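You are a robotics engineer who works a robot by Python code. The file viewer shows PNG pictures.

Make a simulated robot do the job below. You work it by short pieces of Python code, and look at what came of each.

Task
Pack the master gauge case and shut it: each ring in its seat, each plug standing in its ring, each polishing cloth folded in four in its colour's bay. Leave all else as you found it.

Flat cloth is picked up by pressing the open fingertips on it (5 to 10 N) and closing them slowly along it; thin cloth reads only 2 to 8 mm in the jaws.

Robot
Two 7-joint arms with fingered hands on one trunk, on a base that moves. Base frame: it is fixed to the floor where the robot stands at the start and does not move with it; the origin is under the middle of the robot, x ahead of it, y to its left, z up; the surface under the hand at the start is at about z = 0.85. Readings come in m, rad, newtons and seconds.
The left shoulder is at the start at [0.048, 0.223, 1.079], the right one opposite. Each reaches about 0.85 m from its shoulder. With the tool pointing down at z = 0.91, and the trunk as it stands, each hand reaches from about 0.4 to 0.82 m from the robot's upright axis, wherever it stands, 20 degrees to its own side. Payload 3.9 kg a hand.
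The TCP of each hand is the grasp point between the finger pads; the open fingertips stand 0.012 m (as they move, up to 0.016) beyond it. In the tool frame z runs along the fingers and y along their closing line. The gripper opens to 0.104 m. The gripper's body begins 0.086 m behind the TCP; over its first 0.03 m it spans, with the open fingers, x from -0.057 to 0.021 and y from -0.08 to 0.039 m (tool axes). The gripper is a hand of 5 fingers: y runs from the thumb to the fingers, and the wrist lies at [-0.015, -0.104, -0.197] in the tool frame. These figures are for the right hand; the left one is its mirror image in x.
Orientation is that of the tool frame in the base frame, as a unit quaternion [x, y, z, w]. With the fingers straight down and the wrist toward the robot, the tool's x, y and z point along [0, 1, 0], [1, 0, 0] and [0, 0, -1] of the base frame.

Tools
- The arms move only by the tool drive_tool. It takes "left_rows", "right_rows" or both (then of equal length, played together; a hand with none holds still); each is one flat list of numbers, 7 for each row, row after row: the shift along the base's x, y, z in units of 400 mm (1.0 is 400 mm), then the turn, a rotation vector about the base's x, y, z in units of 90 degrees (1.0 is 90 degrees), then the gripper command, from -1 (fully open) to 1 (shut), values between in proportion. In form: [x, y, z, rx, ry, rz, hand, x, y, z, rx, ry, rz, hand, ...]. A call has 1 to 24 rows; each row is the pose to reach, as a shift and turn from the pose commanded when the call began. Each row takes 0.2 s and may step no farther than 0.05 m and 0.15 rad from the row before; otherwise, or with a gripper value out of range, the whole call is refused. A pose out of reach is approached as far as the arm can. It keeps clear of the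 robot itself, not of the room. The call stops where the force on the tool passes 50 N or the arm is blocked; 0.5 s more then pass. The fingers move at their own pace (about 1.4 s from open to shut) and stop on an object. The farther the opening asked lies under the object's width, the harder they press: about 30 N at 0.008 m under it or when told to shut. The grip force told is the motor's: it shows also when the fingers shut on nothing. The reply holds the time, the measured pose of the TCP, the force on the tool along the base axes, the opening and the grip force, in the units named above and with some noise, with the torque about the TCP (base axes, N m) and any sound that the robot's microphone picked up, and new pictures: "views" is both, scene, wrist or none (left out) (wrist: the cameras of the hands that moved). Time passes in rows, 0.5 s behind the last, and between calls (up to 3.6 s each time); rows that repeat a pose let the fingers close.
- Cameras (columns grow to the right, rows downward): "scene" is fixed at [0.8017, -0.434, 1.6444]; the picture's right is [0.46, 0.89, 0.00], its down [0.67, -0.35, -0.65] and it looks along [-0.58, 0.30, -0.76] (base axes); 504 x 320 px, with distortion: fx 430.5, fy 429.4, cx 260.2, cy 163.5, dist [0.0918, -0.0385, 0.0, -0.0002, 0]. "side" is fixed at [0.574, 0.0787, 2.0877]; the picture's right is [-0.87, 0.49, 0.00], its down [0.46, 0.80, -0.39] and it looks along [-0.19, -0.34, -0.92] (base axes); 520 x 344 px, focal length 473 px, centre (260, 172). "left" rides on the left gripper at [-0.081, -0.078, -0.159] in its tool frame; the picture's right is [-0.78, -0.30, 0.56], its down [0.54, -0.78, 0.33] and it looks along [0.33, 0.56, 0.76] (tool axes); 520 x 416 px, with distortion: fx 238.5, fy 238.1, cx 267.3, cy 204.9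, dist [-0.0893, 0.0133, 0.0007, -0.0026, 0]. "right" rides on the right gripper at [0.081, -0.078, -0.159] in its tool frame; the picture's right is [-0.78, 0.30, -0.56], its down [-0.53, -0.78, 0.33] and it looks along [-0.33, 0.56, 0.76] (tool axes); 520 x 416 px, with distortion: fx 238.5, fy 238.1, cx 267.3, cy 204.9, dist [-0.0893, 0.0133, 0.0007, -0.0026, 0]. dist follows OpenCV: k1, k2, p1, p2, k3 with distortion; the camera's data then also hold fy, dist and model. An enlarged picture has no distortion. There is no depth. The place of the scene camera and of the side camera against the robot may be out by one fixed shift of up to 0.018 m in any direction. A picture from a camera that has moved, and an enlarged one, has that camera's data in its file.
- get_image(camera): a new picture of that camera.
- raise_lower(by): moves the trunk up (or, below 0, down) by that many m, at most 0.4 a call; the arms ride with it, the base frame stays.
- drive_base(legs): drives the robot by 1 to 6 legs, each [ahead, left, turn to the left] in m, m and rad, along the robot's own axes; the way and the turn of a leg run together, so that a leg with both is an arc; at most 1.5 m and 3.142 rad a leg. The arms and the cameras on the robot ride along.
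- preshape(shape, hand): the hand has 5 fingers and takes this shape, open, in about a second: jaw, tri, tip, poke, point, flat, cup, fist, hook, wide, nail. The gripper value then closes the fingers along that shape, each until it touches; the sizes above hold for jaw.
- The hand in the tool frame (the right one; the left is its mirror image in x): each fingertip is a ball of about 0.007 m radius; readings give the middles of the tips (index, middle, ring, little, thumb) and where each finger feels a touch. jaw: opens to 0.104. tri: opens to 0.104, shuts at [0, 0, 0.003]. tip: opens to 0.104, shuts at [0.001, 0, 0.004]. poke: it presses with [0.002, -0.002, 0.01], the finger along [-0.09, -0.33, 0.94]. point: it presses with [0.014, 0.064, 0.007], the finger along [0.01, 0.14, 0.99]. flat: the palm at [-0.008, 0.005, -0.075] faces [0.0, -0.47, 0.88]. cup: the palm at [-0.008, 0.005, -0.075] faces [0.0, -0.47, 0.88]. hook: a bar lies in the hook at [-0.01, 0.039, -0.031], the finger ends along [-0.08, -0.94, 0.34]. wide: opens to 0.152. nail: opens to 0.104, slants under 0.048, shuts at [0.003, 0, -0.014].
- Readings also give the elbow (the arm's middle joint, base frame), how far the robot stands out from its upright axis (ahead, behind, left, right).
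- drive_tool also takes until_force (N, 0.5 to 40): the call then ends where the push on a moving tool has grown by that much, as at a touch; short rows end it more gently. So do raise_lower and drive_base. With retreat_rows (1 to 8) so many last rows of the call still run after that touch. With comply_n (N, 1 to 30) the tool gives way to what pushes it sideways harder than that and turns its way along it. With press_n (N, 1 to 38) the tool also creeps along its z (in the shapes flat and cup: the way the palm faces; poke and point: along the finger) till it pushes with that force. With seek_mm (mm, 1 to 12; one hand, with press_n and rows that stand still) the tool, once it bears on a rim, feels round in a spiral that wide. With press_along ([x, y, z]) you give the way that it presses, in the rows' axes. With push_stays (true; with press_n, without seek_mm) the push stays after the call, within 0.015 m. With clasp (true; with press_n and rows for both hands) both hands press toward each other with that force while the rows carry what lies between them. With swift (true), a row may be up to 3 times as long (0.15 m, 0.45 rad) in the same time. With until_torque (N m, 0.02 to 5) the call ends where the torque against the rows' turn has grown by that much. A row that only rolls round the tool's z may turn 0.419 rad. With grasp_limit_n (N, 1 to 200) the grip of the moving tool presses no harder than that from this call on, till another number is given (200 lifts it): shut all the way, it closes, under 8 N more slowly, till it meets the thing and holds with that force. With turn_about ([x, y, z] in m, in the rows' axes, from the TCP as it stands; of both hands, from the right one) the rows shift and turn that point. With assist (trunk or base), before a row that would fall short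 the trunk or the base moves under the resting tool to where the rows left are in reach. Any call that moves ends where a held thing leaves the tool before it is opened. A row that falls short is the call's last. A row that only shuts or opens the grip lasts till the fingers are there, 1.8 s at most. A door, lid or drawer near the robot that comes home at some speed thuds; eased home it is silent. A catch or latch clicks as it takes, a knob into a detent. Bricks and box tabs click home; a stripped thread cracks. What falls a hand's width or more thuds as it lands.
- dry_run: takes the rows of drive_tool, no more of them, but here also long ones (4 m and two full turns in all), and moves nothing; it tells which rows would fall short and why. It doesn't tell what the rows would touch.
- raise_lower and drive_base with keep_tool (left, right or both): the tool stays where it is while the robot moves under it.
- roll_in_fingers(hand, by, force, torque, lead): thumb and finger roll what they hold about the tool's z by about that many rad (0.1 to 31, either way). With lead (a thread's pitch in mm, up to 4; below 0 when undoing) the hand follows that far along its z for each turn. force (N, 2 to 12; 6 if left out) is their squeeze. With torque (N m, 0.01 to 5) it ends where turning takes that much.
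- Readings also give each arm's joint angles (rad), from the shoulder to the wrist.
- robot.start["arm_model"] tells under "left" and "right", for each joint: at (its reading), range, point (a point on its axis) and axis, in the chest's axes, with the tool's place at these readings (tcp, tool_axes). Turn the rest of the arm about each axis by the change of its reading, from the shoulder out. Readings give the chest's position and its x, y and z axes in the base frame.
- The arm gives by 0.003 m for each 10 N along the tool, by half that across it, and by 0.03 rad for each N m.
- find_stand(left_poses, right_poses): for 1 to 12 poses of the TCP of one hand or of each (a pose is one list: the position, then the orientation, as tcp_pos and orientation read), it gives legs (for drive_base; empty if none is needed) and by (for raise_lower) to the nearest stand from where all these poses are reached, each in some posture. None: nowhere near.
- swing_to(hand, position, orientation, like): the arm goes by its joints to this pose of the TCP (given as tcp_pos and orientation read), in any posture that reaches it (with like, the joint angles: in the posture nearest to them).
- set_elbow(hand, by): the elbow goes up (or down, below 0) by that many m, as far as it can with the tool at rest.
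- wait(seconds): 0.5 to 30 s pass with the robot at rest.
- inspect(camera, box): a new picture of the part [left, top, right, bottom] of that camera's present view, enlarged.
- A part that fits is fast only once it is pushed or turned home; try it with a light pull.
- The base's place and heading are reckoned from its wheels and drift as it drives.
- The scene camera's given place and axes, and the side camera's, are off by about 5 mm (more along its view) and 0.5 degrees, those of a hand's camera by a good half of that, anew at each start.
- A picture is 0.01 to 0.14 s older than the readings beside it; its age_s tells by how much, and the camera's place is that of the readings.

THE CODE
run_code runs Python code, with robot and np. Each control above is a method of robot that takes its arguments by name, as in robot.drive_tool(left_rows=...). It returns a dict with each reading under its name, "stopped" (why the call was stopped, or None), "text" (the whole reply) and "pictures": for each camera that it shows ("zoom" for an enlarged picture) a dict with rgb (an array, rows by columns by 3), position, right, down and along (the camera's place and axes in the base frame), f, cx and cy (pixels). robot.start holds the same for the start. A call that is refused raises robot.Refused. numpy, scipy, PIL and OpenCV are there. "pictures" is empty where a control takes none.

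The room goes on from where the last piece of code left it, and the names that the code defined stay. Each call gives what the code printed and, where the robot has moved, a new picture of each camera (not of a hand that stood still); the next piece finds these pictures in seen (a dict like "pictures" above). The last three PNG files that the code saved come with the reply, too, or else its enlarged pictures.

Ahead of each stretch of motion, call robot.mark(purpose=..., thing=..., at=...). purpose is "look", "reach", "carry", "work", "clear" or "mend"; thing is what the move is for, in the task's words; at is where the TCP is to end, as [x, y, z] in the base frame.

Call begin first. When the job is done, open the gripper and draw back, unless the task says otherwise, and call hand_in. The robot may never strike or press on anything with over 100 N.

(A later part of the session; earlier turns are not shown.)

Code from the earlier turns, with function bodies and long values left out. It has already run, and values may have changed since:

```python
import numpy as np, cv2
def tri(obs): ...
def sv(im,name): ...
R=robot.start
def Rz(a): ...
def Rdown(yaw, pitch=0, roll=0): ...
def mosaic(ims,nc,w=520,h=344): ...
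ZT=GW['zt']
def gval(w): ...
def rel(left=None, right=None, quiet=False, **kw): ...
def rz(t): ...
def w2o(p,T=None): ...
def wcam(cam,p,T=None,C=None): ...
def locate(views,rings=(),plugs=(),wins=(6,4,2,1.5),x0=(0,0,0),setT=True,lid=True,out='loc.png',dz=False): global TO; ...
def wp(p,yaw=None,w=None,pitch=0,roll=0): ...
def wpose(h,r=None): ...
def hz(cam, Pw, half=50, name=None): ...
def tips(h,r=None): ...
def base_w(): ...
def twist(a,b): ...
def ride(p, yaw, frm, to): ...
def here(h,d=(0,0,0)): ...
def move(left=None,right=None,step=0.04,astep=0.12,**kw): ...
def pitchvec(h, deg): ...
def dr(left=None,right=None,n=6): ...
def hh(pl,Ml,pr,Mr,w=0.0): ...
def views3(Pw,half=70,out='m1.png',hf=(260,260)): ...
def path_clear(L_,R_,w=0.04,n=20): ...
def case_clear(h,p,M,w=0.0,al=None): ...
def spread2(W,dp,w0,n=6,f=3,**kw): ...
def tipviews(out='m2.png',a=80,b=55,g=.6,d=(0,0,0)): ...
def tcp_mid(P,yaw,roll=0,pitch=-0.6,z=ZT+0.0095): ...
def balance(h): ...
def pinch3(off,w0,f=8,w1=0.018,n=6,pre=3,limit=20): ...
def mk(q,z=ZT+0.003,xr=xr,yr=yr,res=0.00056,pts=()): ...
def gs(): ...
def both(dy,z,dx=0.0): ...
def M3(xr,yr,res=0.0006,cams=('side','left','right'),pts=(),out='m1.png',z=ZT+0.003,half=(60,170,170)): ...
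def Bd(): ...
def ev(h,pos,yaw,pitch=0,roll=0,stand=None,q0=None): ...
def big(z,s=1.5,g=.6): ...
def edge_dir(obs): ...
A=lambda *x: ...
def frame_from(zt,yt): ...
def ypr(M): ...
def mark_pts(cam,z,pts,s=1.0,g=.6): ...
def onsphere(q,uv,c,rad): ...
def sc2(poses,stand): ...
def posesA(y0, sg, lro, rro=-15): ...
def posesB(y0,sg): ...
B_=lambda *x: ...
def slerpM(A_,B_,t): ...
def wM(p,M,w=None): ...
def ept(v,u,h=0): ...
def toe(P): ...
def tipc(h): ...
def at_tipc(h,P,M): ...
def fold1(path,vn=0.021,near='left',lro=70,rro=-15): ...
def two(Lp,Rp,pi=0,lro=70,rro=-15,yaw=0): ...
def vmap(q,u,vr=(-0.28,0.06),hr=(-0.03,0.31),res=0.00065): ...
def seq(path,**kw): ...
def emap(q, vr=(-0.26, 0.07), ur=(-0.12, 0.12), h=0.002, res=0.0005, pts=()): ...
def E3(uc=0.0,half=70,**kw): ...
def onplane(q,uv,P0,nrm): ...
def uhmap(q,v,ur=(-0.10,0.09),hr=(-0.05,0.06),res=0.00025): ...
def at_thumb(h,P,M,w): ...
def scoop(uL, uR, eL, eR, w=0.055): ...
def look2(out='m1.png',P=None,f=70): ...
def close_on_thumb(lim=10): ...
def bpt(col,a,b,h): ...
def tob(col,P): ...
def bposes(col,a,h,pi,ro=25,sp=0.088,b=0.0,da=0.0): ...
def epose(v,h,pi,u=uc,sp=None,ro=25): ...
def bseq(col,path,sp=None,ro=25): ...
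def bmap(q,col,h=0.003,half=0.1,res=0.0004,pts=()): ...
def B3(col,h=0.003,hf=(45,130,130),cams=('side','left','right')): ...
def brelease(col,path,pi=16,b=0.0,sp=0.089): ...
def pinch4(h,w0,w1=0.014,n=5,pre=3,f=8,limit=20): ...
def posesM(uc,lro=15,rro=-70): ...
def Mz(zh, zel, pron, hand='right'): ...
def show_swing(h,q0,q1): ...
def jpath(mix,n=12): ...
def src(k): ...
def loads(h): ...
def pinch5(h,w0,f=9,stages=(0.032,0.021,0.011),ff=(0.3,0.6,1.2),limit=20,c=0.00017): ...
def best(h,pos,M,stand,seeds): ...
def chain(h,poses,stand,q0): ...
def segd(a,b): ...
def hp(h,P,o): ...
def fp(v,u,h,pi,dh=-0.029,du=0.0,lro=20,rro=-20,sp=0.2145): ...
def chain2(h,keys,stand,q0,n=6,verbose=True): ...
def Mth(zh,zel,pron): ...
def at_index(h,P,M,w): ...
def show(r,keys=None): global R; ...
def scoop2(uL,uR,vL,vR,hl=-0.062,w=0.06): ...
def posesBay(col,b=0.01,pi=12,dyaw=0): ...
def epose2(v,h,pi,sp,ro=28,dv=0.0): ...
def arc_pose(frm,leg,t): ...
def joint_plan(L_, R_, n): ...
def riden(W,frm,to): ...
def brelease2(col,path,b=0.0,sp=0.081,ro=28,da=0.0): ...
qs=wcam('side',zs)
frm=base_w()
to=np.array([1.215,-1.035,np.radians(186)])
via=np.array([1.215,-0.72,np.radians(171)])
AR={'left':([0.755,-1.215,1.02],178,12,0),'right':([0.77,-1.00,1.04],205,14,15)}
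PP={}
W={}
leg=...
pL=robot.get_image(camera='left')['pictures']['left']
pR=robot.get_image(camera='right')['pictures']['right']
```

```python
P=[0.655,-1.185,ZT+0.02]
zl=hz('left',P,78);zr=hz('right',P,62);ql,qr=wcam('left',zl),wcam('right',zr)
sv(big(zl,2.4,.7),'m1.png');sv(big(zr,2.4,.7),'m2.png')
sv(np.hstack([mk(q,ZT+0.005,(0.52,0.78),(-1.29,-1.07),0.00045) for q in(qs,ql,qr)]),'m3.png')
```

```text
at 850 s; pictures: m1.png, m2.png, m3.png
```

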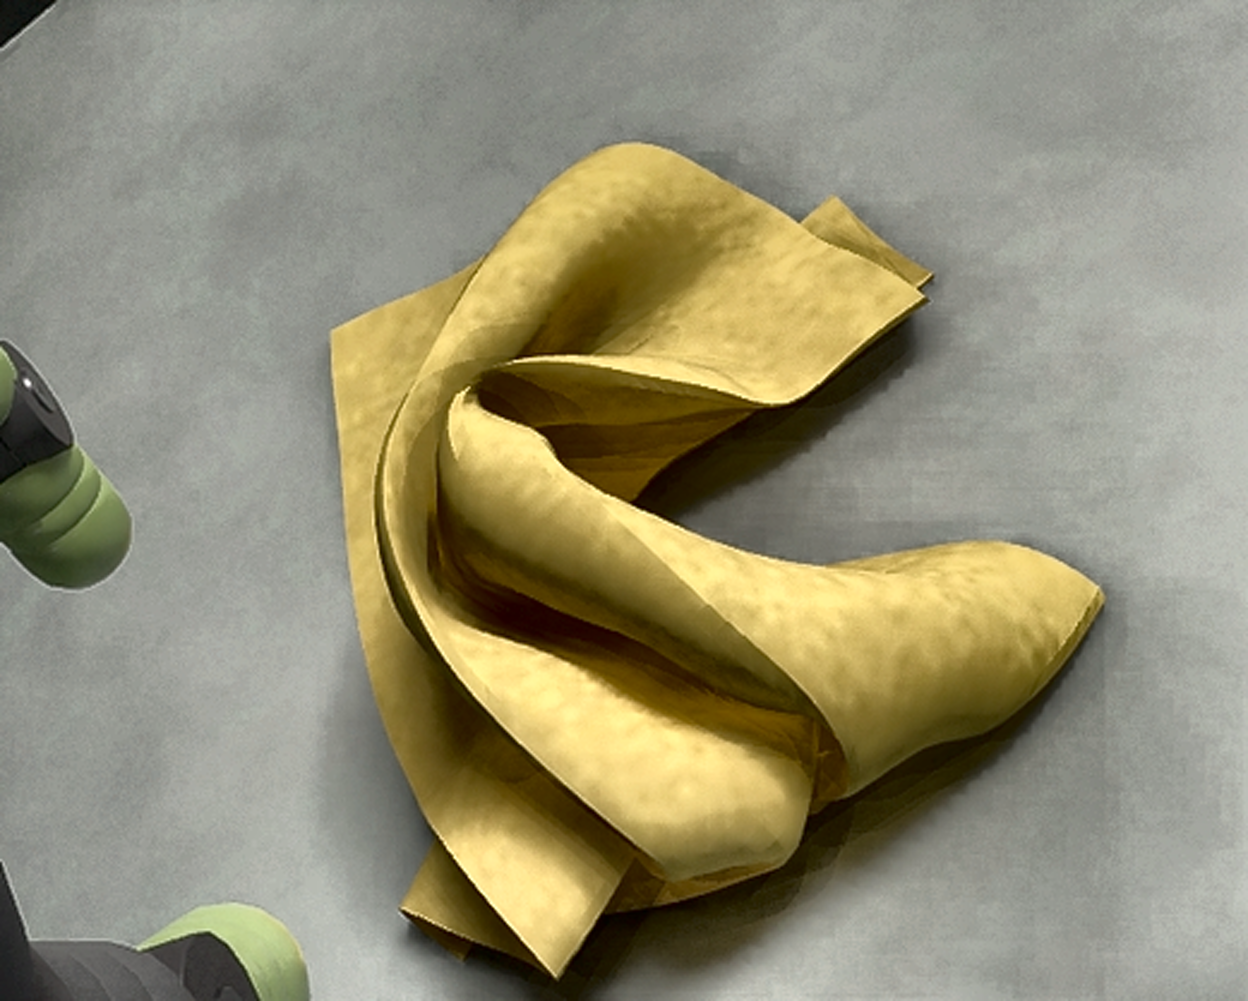

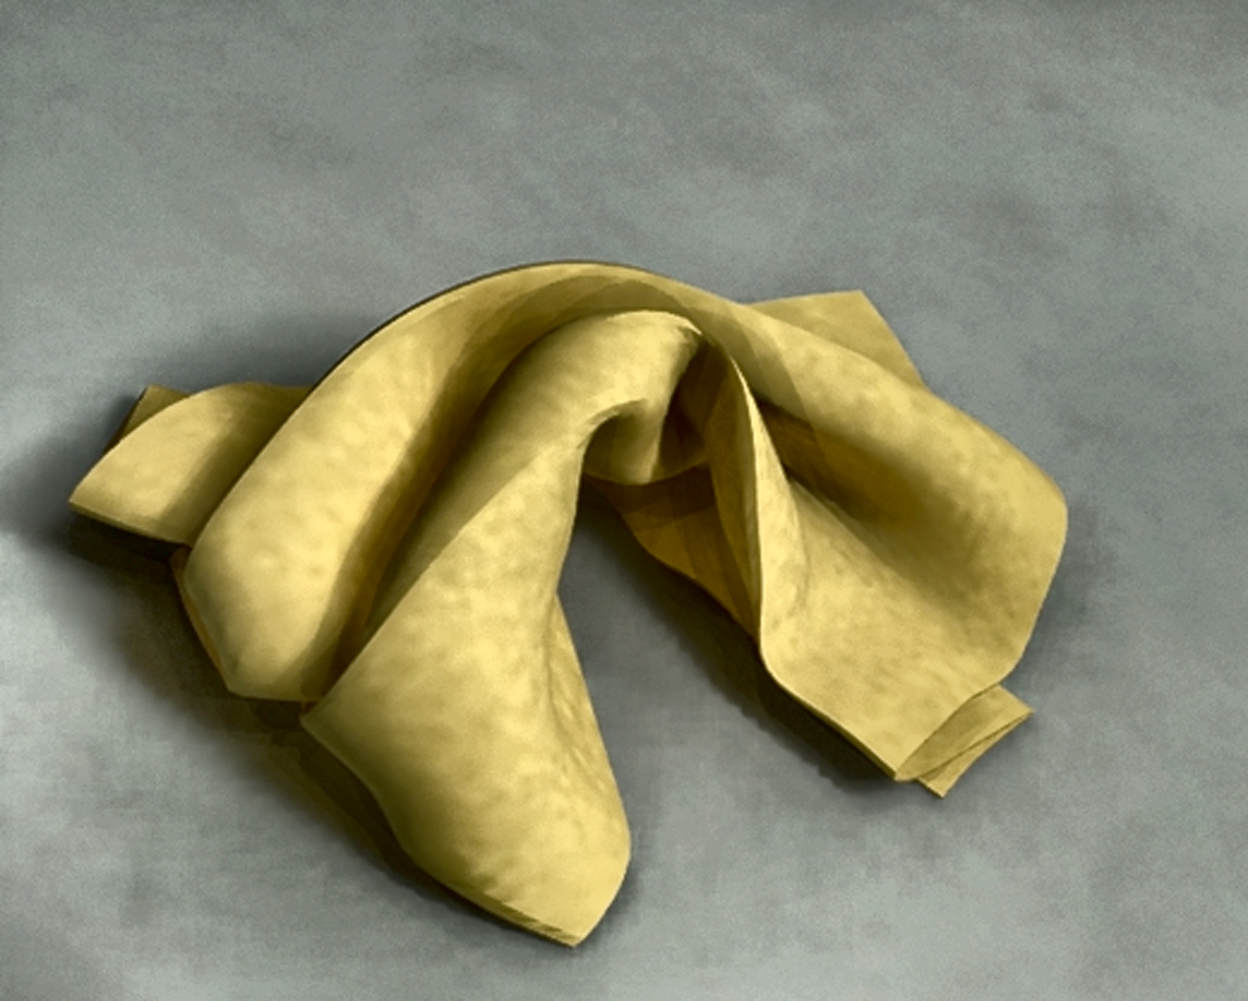

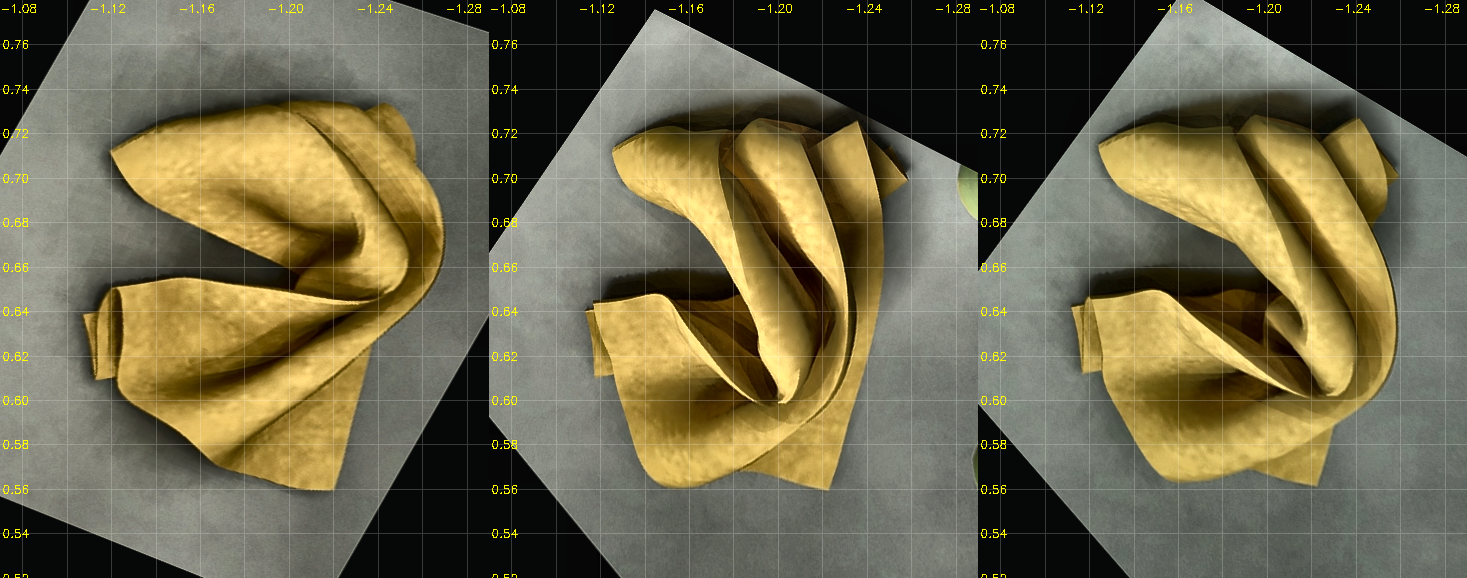

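```python
Ml1=Rdown(162,0.4,-8);tg=tcp_mid([0.602,-1.2155],162,-8,0.4)
L_=[wM([0.66,-1.222,0.975],Rdown(170,6,-4),0.038),wM(tg+[0,0,0.045],Ml1,0.036)]
robot.mark(purpose='reach',thing='yellow polishing cloth',at=w2o(tg).tolist())
r=move(L_,step=0.03,quiet=True);gs()
ql=wcam('left',hz('left',[0.6,-1.21,ZT],110));qr=wcam('right',hz('right',[0.6,-1.21,ZT],62))
pts=[tg+Ml1@np.array(p) for p in np.array(R['left_fingertips'])[[0,4]]]
sv(np.hstack([mk(q,ZT+0.002,(0.53,0.70),(-1.27,-1.14),0.00028,pts) for q in(qs,ql,qr)]),'m1.png')
```

```text
left [ 0.6027 -1.2132  0.9057] w 0.0366 g 0.1 tips d [-0.0014  0.0516  0.0004] F [-0.4, 0.4, -0.3]
right [ 0.7696 -1.0023  1.0392] w 0.0399 g 0.1 tips d [0.     0.0547 0.0017] F [-0.6, 0.8, -1.0]
at 852 s; pictures: scene, left, side, m1.png
```

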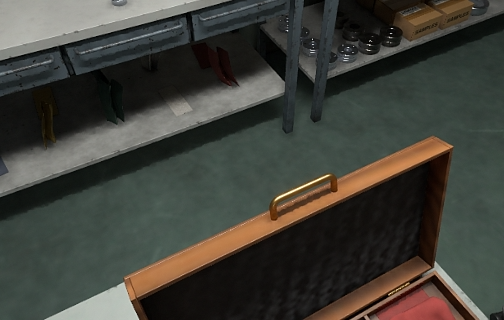

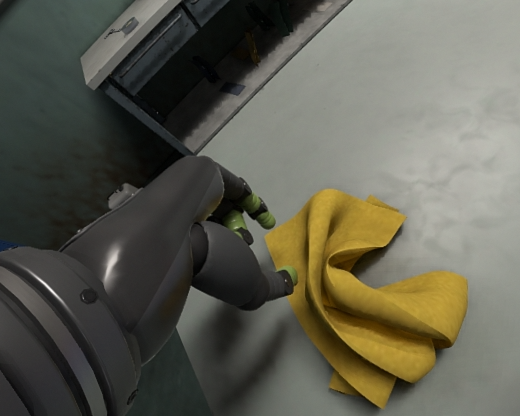

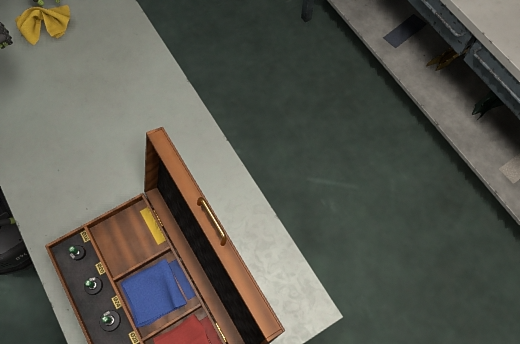

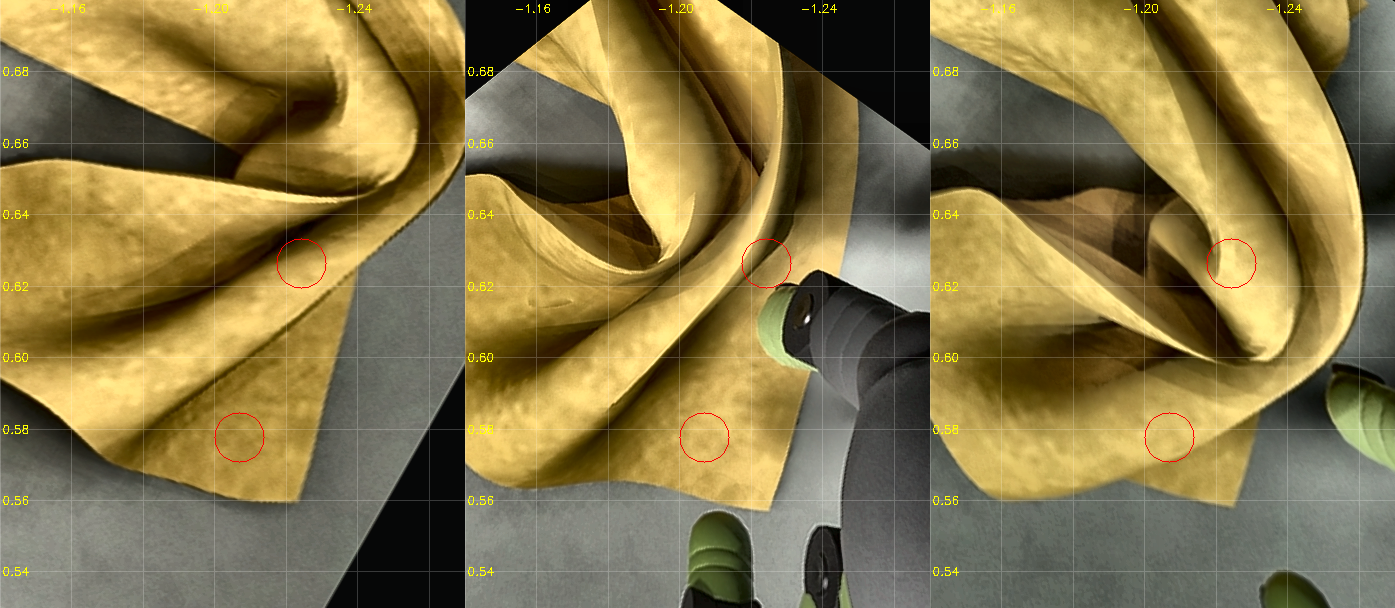

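```python
def pinch6(h,w0,f=8,w1=0.012,n=5,ramp=1.2,limit=12,c=0.00017):
    T=tips(h)[[0,4]];dp=np.degrees((T[1,2]-T[0,2])/np.linalg.norm(T[0]-T[1]))
    rel(**{h:[(0,0,0,gval(w0),pitchvec(h,np.clip(dp,-3,3)*0.8))]*4},press_n=f,grasp_limit_n=20,quiet=True,press_along=[0,0,-1])
    N,d,a=loads(h);dth=np.clip(np.degrees(c*np.clip(d,-N,N)/(2*a)),-1.5,1.5);print('w',R[h+'_gripper_width'],'N %.1f d %.1f a %.4f dth %.2f'%(N,d,a,dth),tips(h)[[0,4],2].round(4));pics=[hz(h,tipc(h),60)]
    rel(**{h:[(0,0,0,gval(w0+(w1-w0)*(k+1)/n),pitchvec(h,dth+ramp*((k+1)/n)**2)) for k in range(n)]},press_n=f,quiet=True,press_along=[0,0,-1])
    N,d,a=loads(h);print('w',R[h+'_gripper_width'],'N %.1f d %.1f a %.4f'%(N,d,a),tips(h)[[0,4],2].round(4));pics.append(hz(h,tipc(h),60))
    rel(**{h:[(0,0,0,1.0)]},press_n=4,grasp_limit_n=limit,quiet=True,press_along=[0,0,-1]);gs();pics.append(hz(h,tipc(h),60))
    sv(mosaic([big(z,1.0,.6) for z in pics],3,h=417),'m1.png')
tg=tcp_mid([0.600,-1.2185],162,-8,0.4)
r=move([wM(tg+[0,-0.002,0.018],Ml1,0.036),wM(tg,Ml1,0.036)],step=0.016,quiet=True);print(tips('left')[[0,4]].round(4))
pinch6('left',0.036)
```

```text
[[ 0.5734 -1.2111  0.8592]
 [ 0.6221 -1.2284  0.859 ]]
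w 0.0372 N 7.9 d -9.4 a 0.0263 dth -1.47 [0.8587 0.8598]
w 0.0113 N 7.9 d 2.2 a 0.0069 [0.8583 0.8589]
left [ 0.5983 -1.2173  0.8602] w 0.0092 g 12.3 tips d [0.0006 0.0142 0.0006] F [0.3, 0.2, 7.0]
right [ 0.7695 -1.0021  1.0392] w 0.0399 g 0.0 tips d [0.     0.0547 0.0017] F [0.3, 0.7, 0.0]
at 857 s; pictures: scene, left, side, m1.png
```

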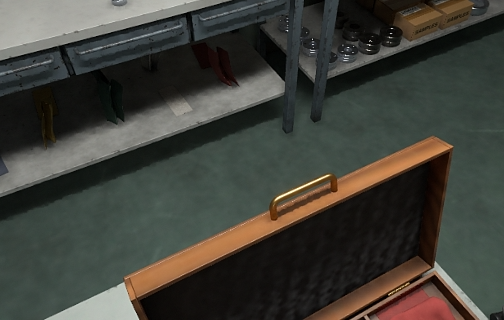

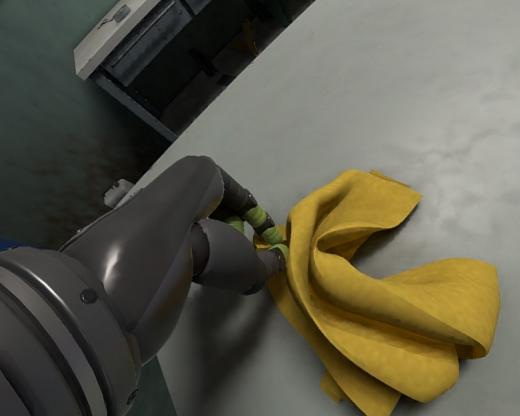

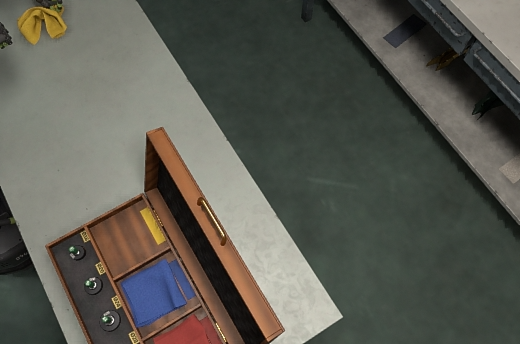

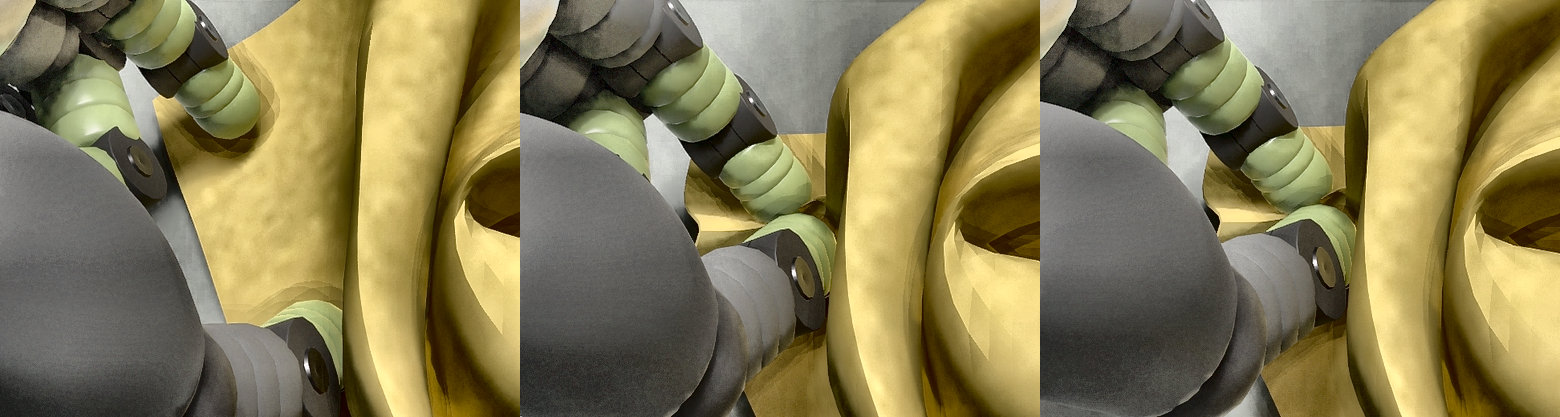

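```python
pl,Ml=wpose('left')
robot.mark(purpose='work',thing='yellow polishing cloth',at=w2o(pl+[0.005,0.003,0.05]).tolist())
r=move([wM(pl+[0,0,0.01],Ml),wM(pl+[0.005,0.003,0.05],Ml)],step=0.009,quiet=True);gs()
z2=hz('left',tipc('left')-[0,0,0.01],80);z3=hz('right',tipc('left')-[0,0,0.01],45)
sv(mosaic([big(z2,1.5,.6),big(z3,1.5,.6)],2,w=780,h=624),'m1.png')
```

```text
left [ 0.6048 -1.2179  0.906 ] w 0.009 g 11.8 tips d [0.0004 0.0143 0.0011] F [-0.4, 0.3, 0.2]
right [ 0.7694 -1.0024  1.0392] w 0.0399 g 0.1 tips d [0.     0.0547 0.0017] F [-0.3, 0.2, 1.0]
at 858 s; pictures: scene, left, side, m1.png
```

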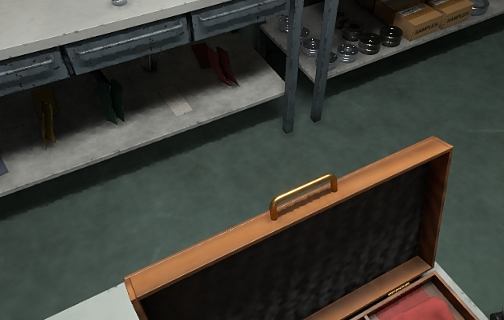

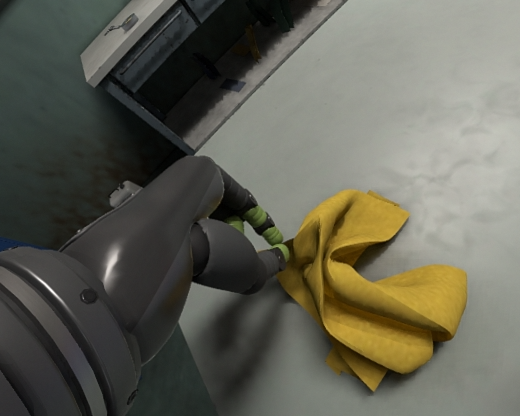

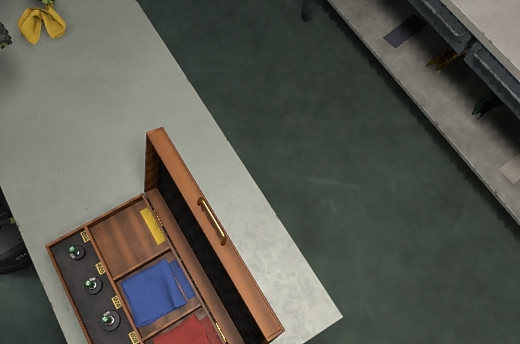

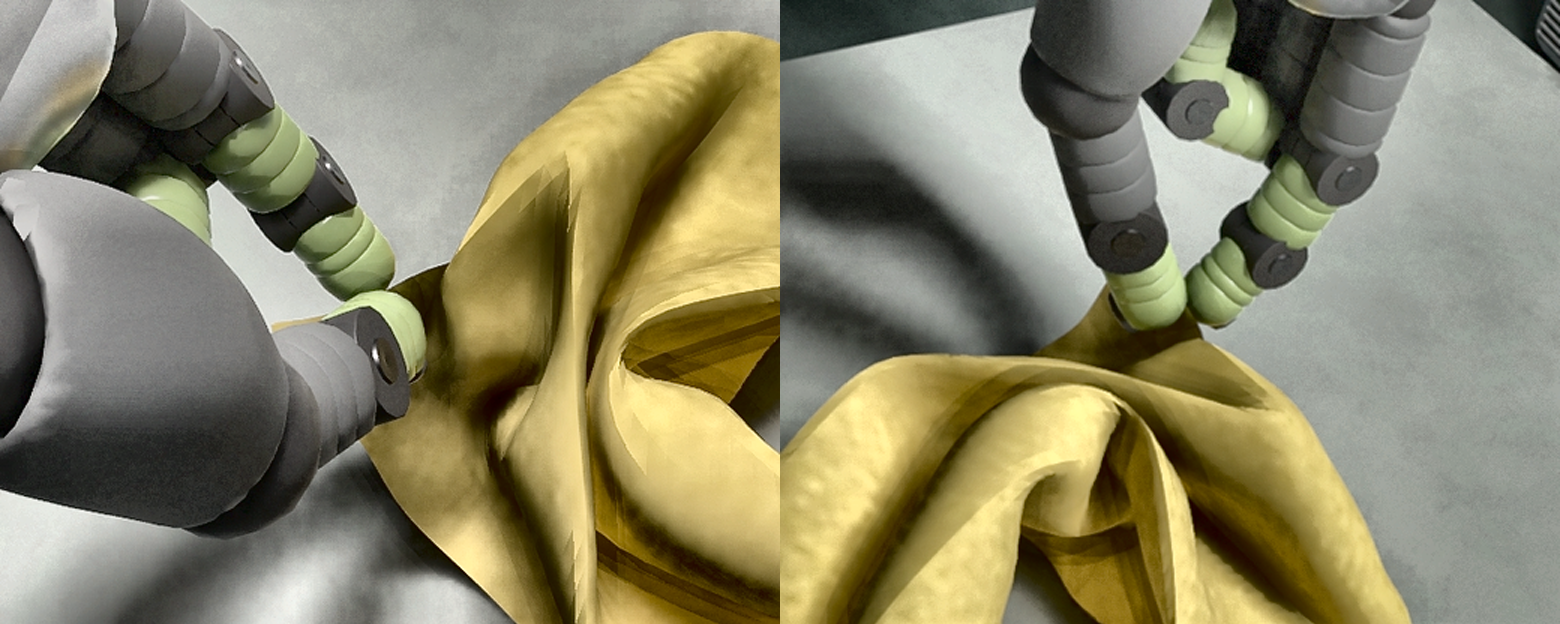

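```python
zl=hz('left',[0.6,-1.21,ZT],110);zr=hz('right',[0.6,-1.21,ZT],50);zs=hz('side',[0.63,-1.2,ZT+0.02],30)
ql,qr,qs=wcam('left',zl),wcam('right',zr),wcam('side',zs)
sv(np.hstack([mk(q,ZT+0.002,(0.53,0.70),(-1.28,-1.14),0.00028) for q in(qs,ql,qr)]),'m1.png');sv(big(zs,2,.7),'m2.png')
```

```text
at 858 s; pictures: m1.png, m2.png
```

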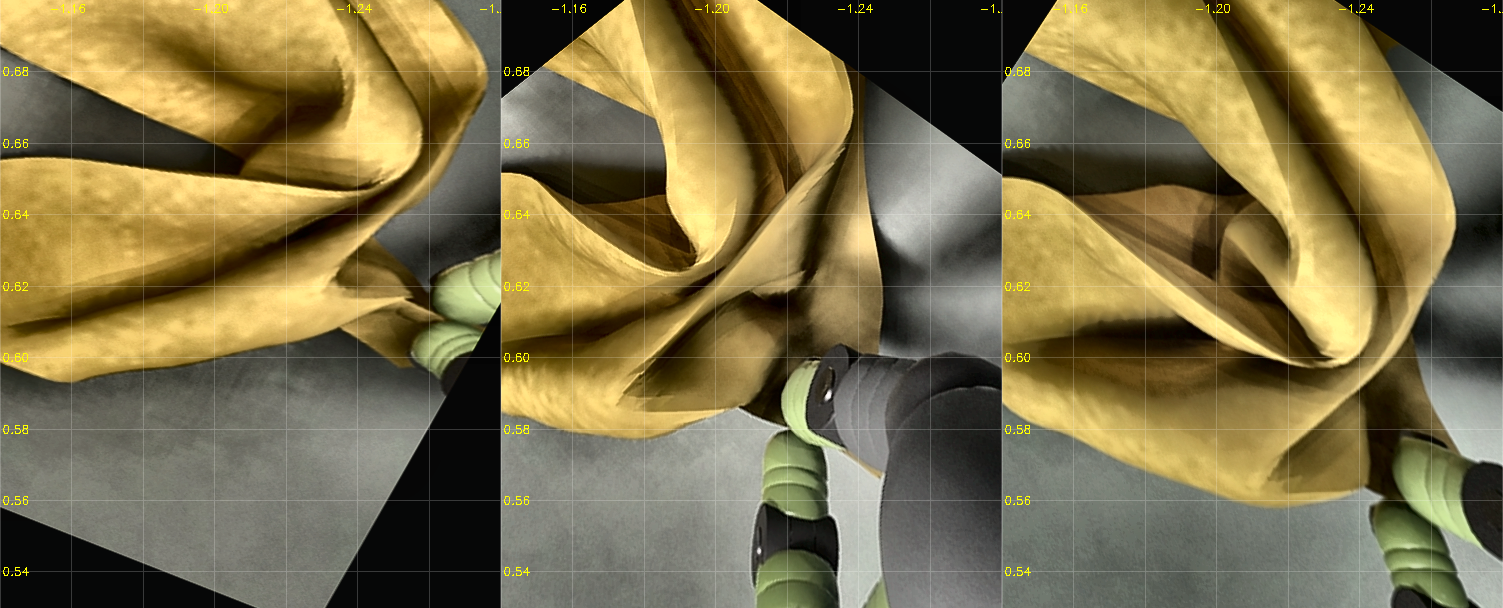

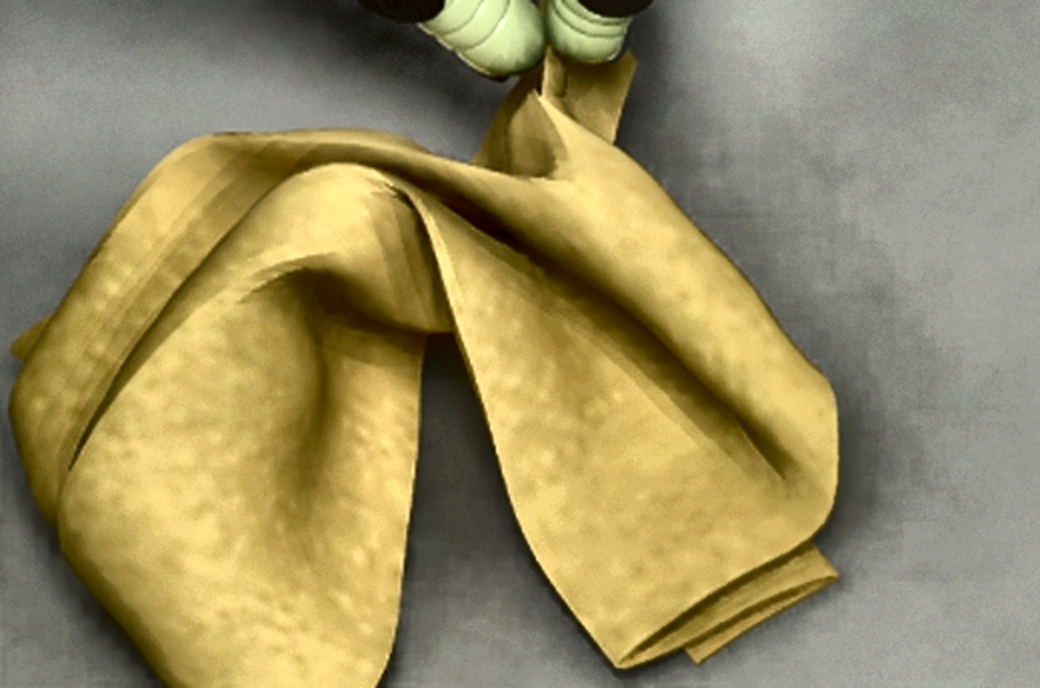

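```python
L_=[wp([0.625,-1.205,1.0],152,None,0,5),wp([0.67,-1.175,1.12],132,None,0,25),wp([0.70,-1.15,1.215],115,None,0,40)]
MR1=Mz(240,-15,30);R_=[wM([0.765,-0.92,1.01],MR1,0.055)]
print(path_clear(L_,R_,0.05),dr(L_,R_,n=14))
robot.mark(purpose='work',thing='yellow polishing cloth',at=L_[-1][0].tolist())
r=move(L_,R_,step=0.018,astep=0.07,quiet=True);gs();print(R['left_joint angles'],R['right_joint angles'])
views3(tipc('left')-[0,0,0.17],half=75,hf=(200,200))
```

```text
0.13179219279059118 every row is in reach
left [ 0.7007 -1.1492  1.214 ] w 0.009 g 12.1 tips d [0.0004 0.0143 0.0011] F [-0.2, 0.8, -0.3]
right [ 0.7641 -0.9198  1.0095] w 0.0541 g 0.0 tips d [-0.0001  0.0695  0.0013] F [-0.1, -0.5, 0.2]
[1.89, 0.634, -1.6, 1.904, 1.182, -0.997, -0.016] [-0.246, 0.555, -0.182, 2.061, 0.194, -0.01, 1.279]
at 865 s; pictures: scene, right, left, side, m1.png
```

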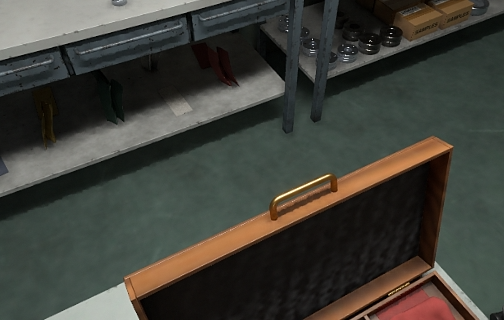

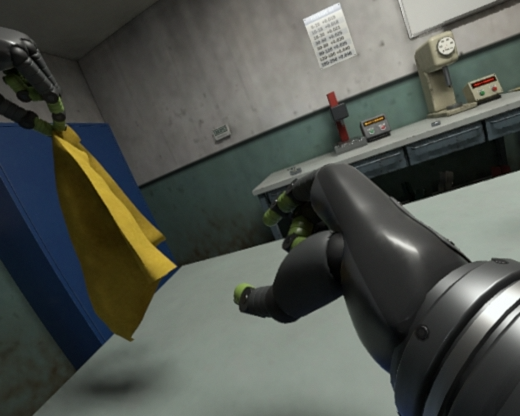

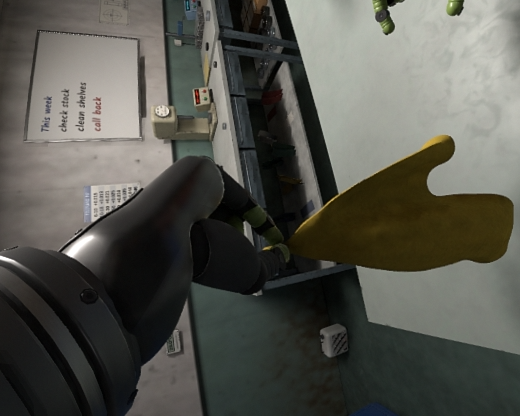

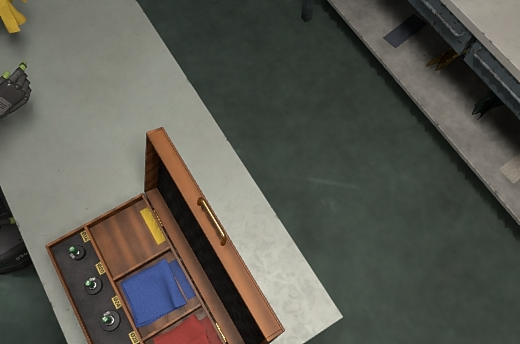

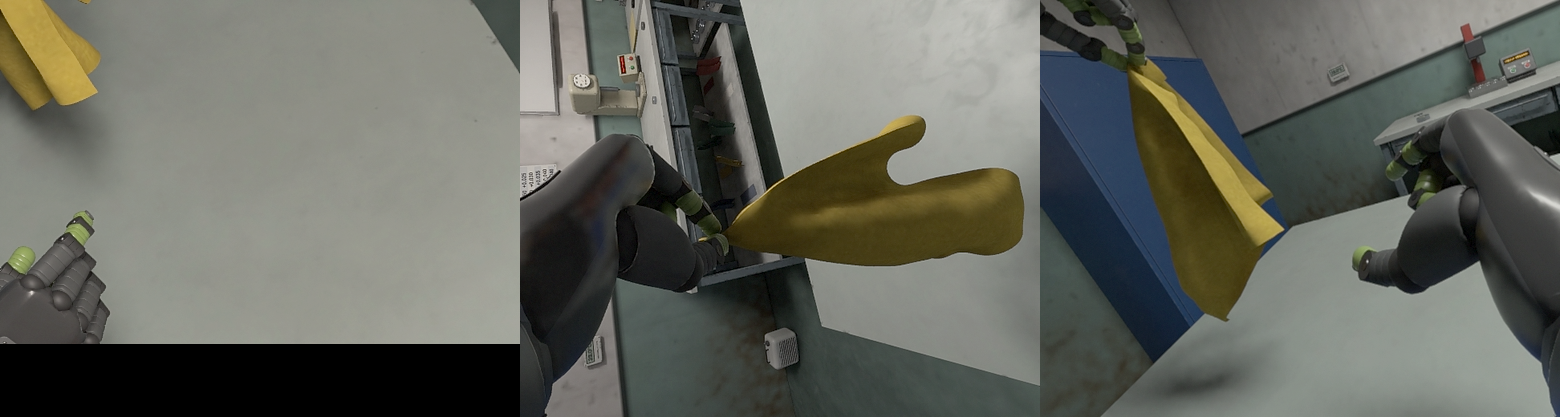

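```python
P=tipc('left')-[0,0,0.2]
zs=hz('side',P,28);zl=hz('left',P,130);zr=hz('right',P+[0,0,0.02],130);qs,ql,qr=wcam('side',zs),wcam('left',zl),wcam('right',zr)
sv(big(zr,2.4,.6),'m1.png');sv(mosaic([big(zs,1.5,.7),big(zl,1.5,.6)],2,w=780,h=624),'m2.png');print(qr['position'],ql['position'])
```

```text
[ 0.93037642 -0.84573181  1.08180798] [ 0.87874201 -1.15415121  1.28777053]
at 869 s; pictures: m1.png, m2.png
```

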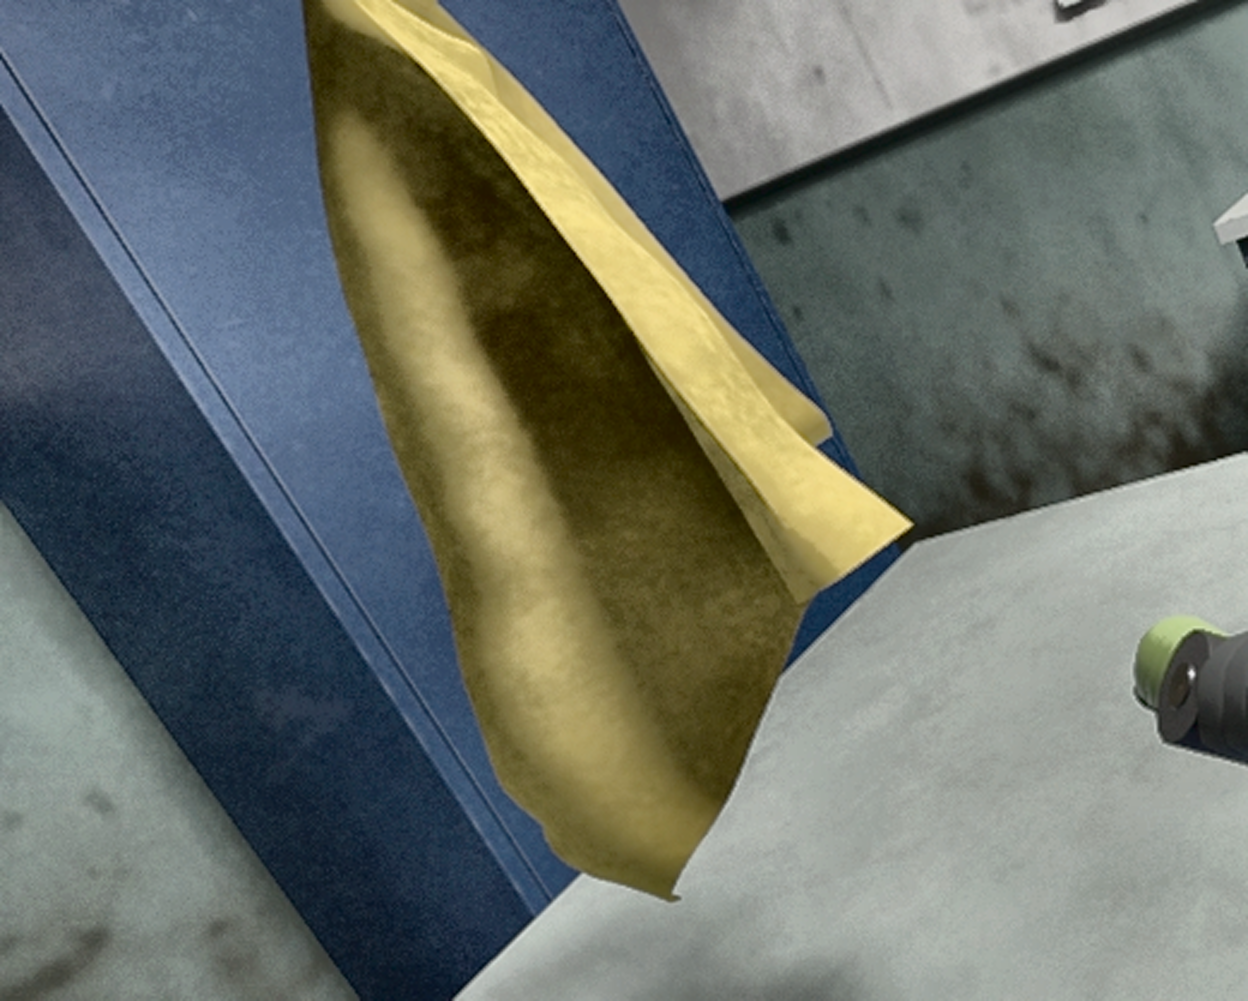

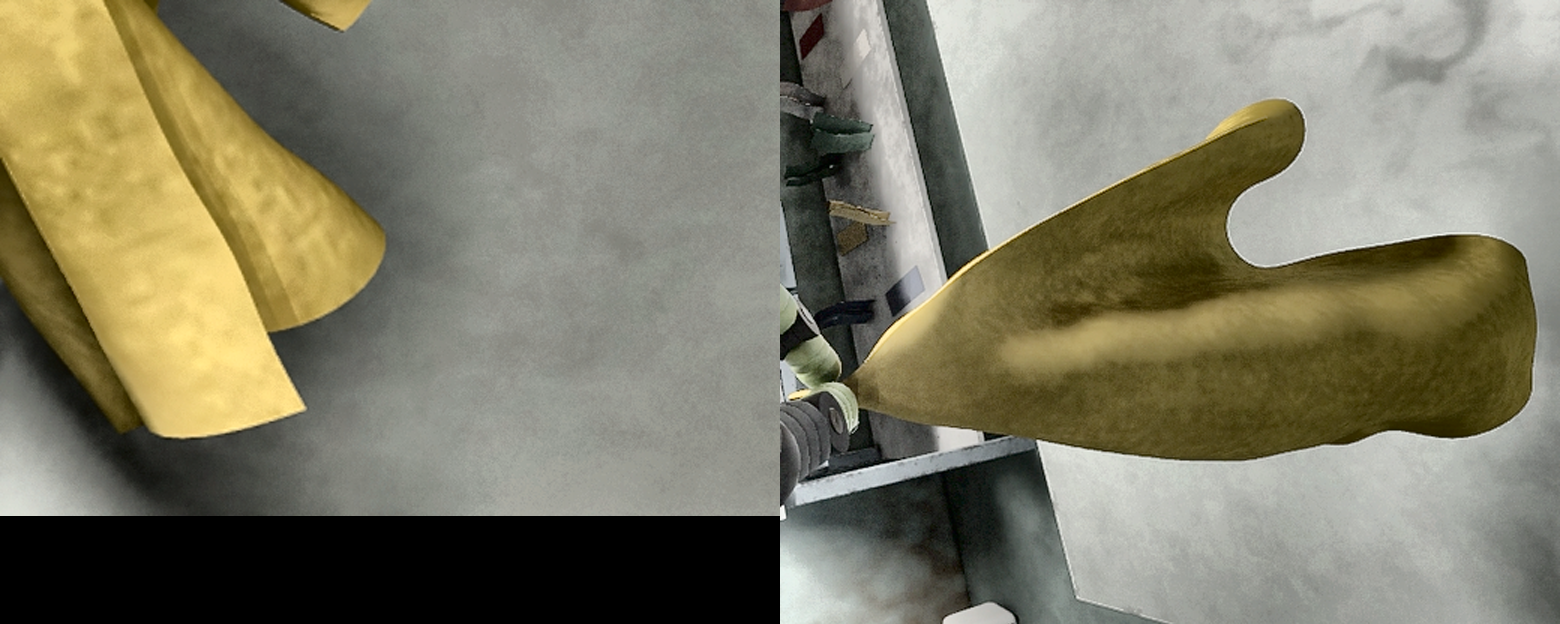

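```python
A_=lambda *x:np.array(x)/2.4
C,e=tri([(qr,A_(912,523)),(qs,B_(305,408))]);print(C.round(4),e,np.linalg.norm(C-tipc('left')))
d1,a1=edge_dir([(qr,A_(912,523),A_(840,466)),(qs,B_(305,408),B_(275,345))]);d2,a2=edge_dir([(qr,A_(912,523),A_(850,565)),(qs,B_(305,408),B_(240,428))])
print(d1.round(3),a1,d2.round(3),a2,np.degrees(np.arccos(d1@d2)))
print(tri([(qr,A_(800,603)),(qs,B_(150,432))]))
for d in(d1,d2):print(np.degrees(np.arctan2(d[1],d[0])).round(),np.degrees(np.arcsin(d[2])).round())
print(wpose('left')[1].round(2))
```

```text
[ 0.7064 -1.0527  0.9965] [0.0001, 0.0001] 0.2360290594017322
[-0.098 -0.603  0.792] 49.47703239681206 [ 0.993 -0.009  0.118] 28.84313733147987 89.911319999773
(array([ 0.73730357, -1.06757454,  0.99385318]), [0.0015, 0.0015])
-99.0 52.0
-1.0 7.0
[[-0.7  -0.42 -0.58]
 [-0.33  0.91 -0.27]
 [ 0.64  0.   -0.77]]
at 869 s; pictures: none, as the robot has not moved
```

```python
print('lobe',tri([(qr,A_(828,432)),(qs,B_(383,255))]),'tip',tri([(qr,A_(678,898)),(qs,B_(122,432))]))
Pl=tipc('left');qL=np.array(R['left_joint angles']);qR=np.array(R['right_joint angles'])
def gframe(top,side,phi,hand='right'):
    side=side/np.linalg.norm(side);top=top-side*(top@side);top/=np.linalg.norm(top)
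    z=np.cos(np.radians(phi))*side+np.sin(np.radians(phi))*top;x=-np.sin(np.radians(phi))*side+np.cos(np.radians(phi))*top
    if hand=='left':x=-x
    return np.c_[x,np.cross(z,x),z]
for PL in([0.80,-1.17,1.215],[0.84,-1.20,1.215]):
  for rot in(-30,-50,-70,-90):
    Z_=Rz(rot);Cn=np.array(PL)+Z_@(C-Pl)
    dl=chain2('left',[(here('left'),wpose('left')[1]),(np.array(PL),Z_@wpose('left')[1])],Bd(),qL,n=4,verbose=False)[0]
    s='%s rot %d left lim %.2f err %.3f |'%(PL,rot,dl['lim'],dl['err'])
    for phi in(0,):
        M=Z_@gframe(d1,d2,phi);G=Cn+Z_@(d1+d2)*0.017
        dd=chain2('right',[(here('right'),wpose('right')[1]),(G-M[:,2]*0.05,M),(G,M)],Bd(),qR,n=5,verbose=False)
        s+=' right %s lim %.2f %.2f err %.3f ext %.2f wrist %s hh %.3f'%(dd[1]['q'].round(1),dd[0]['lim'],dd[1]['lim'],max(d['err'] for d in dd),dd[0]['ext'],dd[1]['pts'][5].round(2),hh(np.array(PL),Z_@wpose('left')[1],G,M,0.03))
    print(s)
```

```text
lobe (array([ 0.68283714, -1.07600476,  1.01748101]), [0.0115, 0.0115]) tip (array([ 0.75339769, -1.14489606,  0.92141718]), [0.0008, 0.0008])
[0.8, -1.17, 1.215] rot -30 left lim 0.38 err 0.000 | right [ 0.6  0.4 -0.8  1.4  2.  -1.4  0.8] lim 0.51 0.61 err 0.000 ext 0.54 wrist [ 0.74 -0.92  1.04] hh 0.160
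[0.8, -1.17, 1.215] rot -50 left lim 0.56 err 0.000 | right [ 0.5  0.5 -0.9  1.8  1.8 -0.9  1. ] lim 0.85 0.75 err 0.000 ext 0.45 wrist [ 0.82 -0.92  1.04] hh 0.160
[0.8, -1.17, 1.215] rot -70 left lim 0.59 err 0.000 | right [ 0.3  0.5 -0.8  2.   1.2 -0.6  1.6] lim 0.51 0.50 err 0.000 ext 0.37 wrist [ 0.91 -0.94  1.04] hh 0.160
[0.8, -1.17, 1.215] rot -90 left lim 0.38 err 0.000 | right [-0.1  0.1 -0.6  2.1  0.5 -0.8  1.7] lim 0.33 0.40 err 0.000 ext 0.33 wrist [ 0.98 -0.99  1.04] hh 0.160
[0.84, -1.2, 1.215] rot -30 left lim 0.26 err 0.000 | right [ 0.6  0.4 -0.9  1.5  1.9 -1.3  0.8] lim 0.65 0.75 err 0.000 ext 0.51 wrist [ 0.78 -0.95  1.04] hh 0.160
[0.84, -1.2, 1.215] rot -50 left lim 0.44 err 0.000 | right [ 0.5  0.5 -0.9  1.9  1.7 -0.8  1.1] lim 0.72 0.65 err 0.000 ext 0.43 wrist [ 0.86 -0.95  1.04] hh 0.160
[0.84, -1.2, 1.215] rot -70 left lim 0.52 err 0.000 | right [ 0.2  0.4 -0.8  2.1  0.9 -0.7  1.7] lim 0.43 0.44 err 0.000 ext 0.35 wrist [ 0.95 -0.97  1.04] hh 0.160
[0.84, -1.2, 1.215] rot -90 left lim 0.39 err 0.000 | right [-0.2 -0.1 -0.7  2.1  0.3 -0.8  1.7] lim 0.30 0.34 err 0.000 ext 0.32 wrist [ 1.02 -1.02  1.04] hh 0.160
at 869 s; pictures: none, as the robot has not moved
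```

```python
for uv in((272,332),(320,316),(360,288),(384,255),(378,228)):
    print(uv,[np.round(onsphere(qs,B_(*uv),Pl,r_),3).tolist() for r_ in(0.215,0.23)])
for uv in((832,432),(815,447),(825,412)):
    print(uv,[np.round(onsphere(qr,A_(*uv),Pl,r_),3).tolist() for r_ in(0.215,0.23)])
```

```text
(272, 332) [[0.703, -1.049, 1.022], [0.706, -1.079, 0.993]]
(320, 316) [[0.693, -1.046, 1.023], [0.696, -1.078, 0.993]]
(360, 288) [[0.684, -1.051, 1.021], [0.687, -1.081, 0.992]]
(384, 255) [[0.677, -1.061, 1.017], [0.68, -1.089, 0.991]]
(378, 228) [[0.676, -1.074, 1.012], [0.679, -1.099, 0.988]]
(832, 432) [[0.625, -1.142, 1.01], [0.601, -1.166, 1.005]]
(815, 447) [[0.631, -1.147, 1.008], [0.608, -1.171, 1.002]]
(825, 412) [[0.611, -1.154, 1.016], [0.59, -1.175, 1.011]]
at 869 s; pictures: none, as the robot has not moved
```

```python
L_=[wp([0.715,-1.13,1.215],88,None,0,12)];MR1=Mz(256,-12,15);R_=[wM([0.755,-0.875,1.02],MR1,0.055)]
print(path_clear(L_,R_,0.05))
robot.mark(purpose='work',thing='yellow polishing cloth',at=L_[-1][0].tolist())
r=move(L_,R_,step=0.02,astep=0.06,quiet=True);gs();print(R['left_joint angles'],R['right_joint angles'])
def cone_views(dz=0.2):
    global zs,zl,zr,qs,ql,qr
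    P=tipc('left')-[0,0,dz]
    zs=hz('side',P+[0,0.04,0],30);zl=hz('left',P,130);zr=hz('right',P+[0,0.02,0.0],140);qs,ql,qr=wcam('side',zs),wcam('left',zl),wcam('right',zr)
    sv(big(zr,2.4,.6),'m1.png');sv(mosaic([big(zs,1.5,.7),big(zl,1.5,.6)],2,w=780,h=624),'m2.png')
cone_views()
```

```text
0.26465650546247327
left [ 0.7132 -1.1301  1.216 ] w 0.009 g 12.3 tips d [0.0004 0.0143 0.0011] F [0.5, 0.6, 0.4]
right [ 0.7552 -0.877   1.0211] w 0.0541 g 0.1 tips d [-0.0001  0.0695  0.0013] F [0.3, 0.1, -0.3]
[1.766, 0.503, -1.407, 1.388, 2.032, -1.267, -0.871] [-0.091, 1.031, -0.377, 1.955, 0.487, 0.175, 1.618]
at 874 s; pictures: scene, right, left, side, m1.png, m2.png
```

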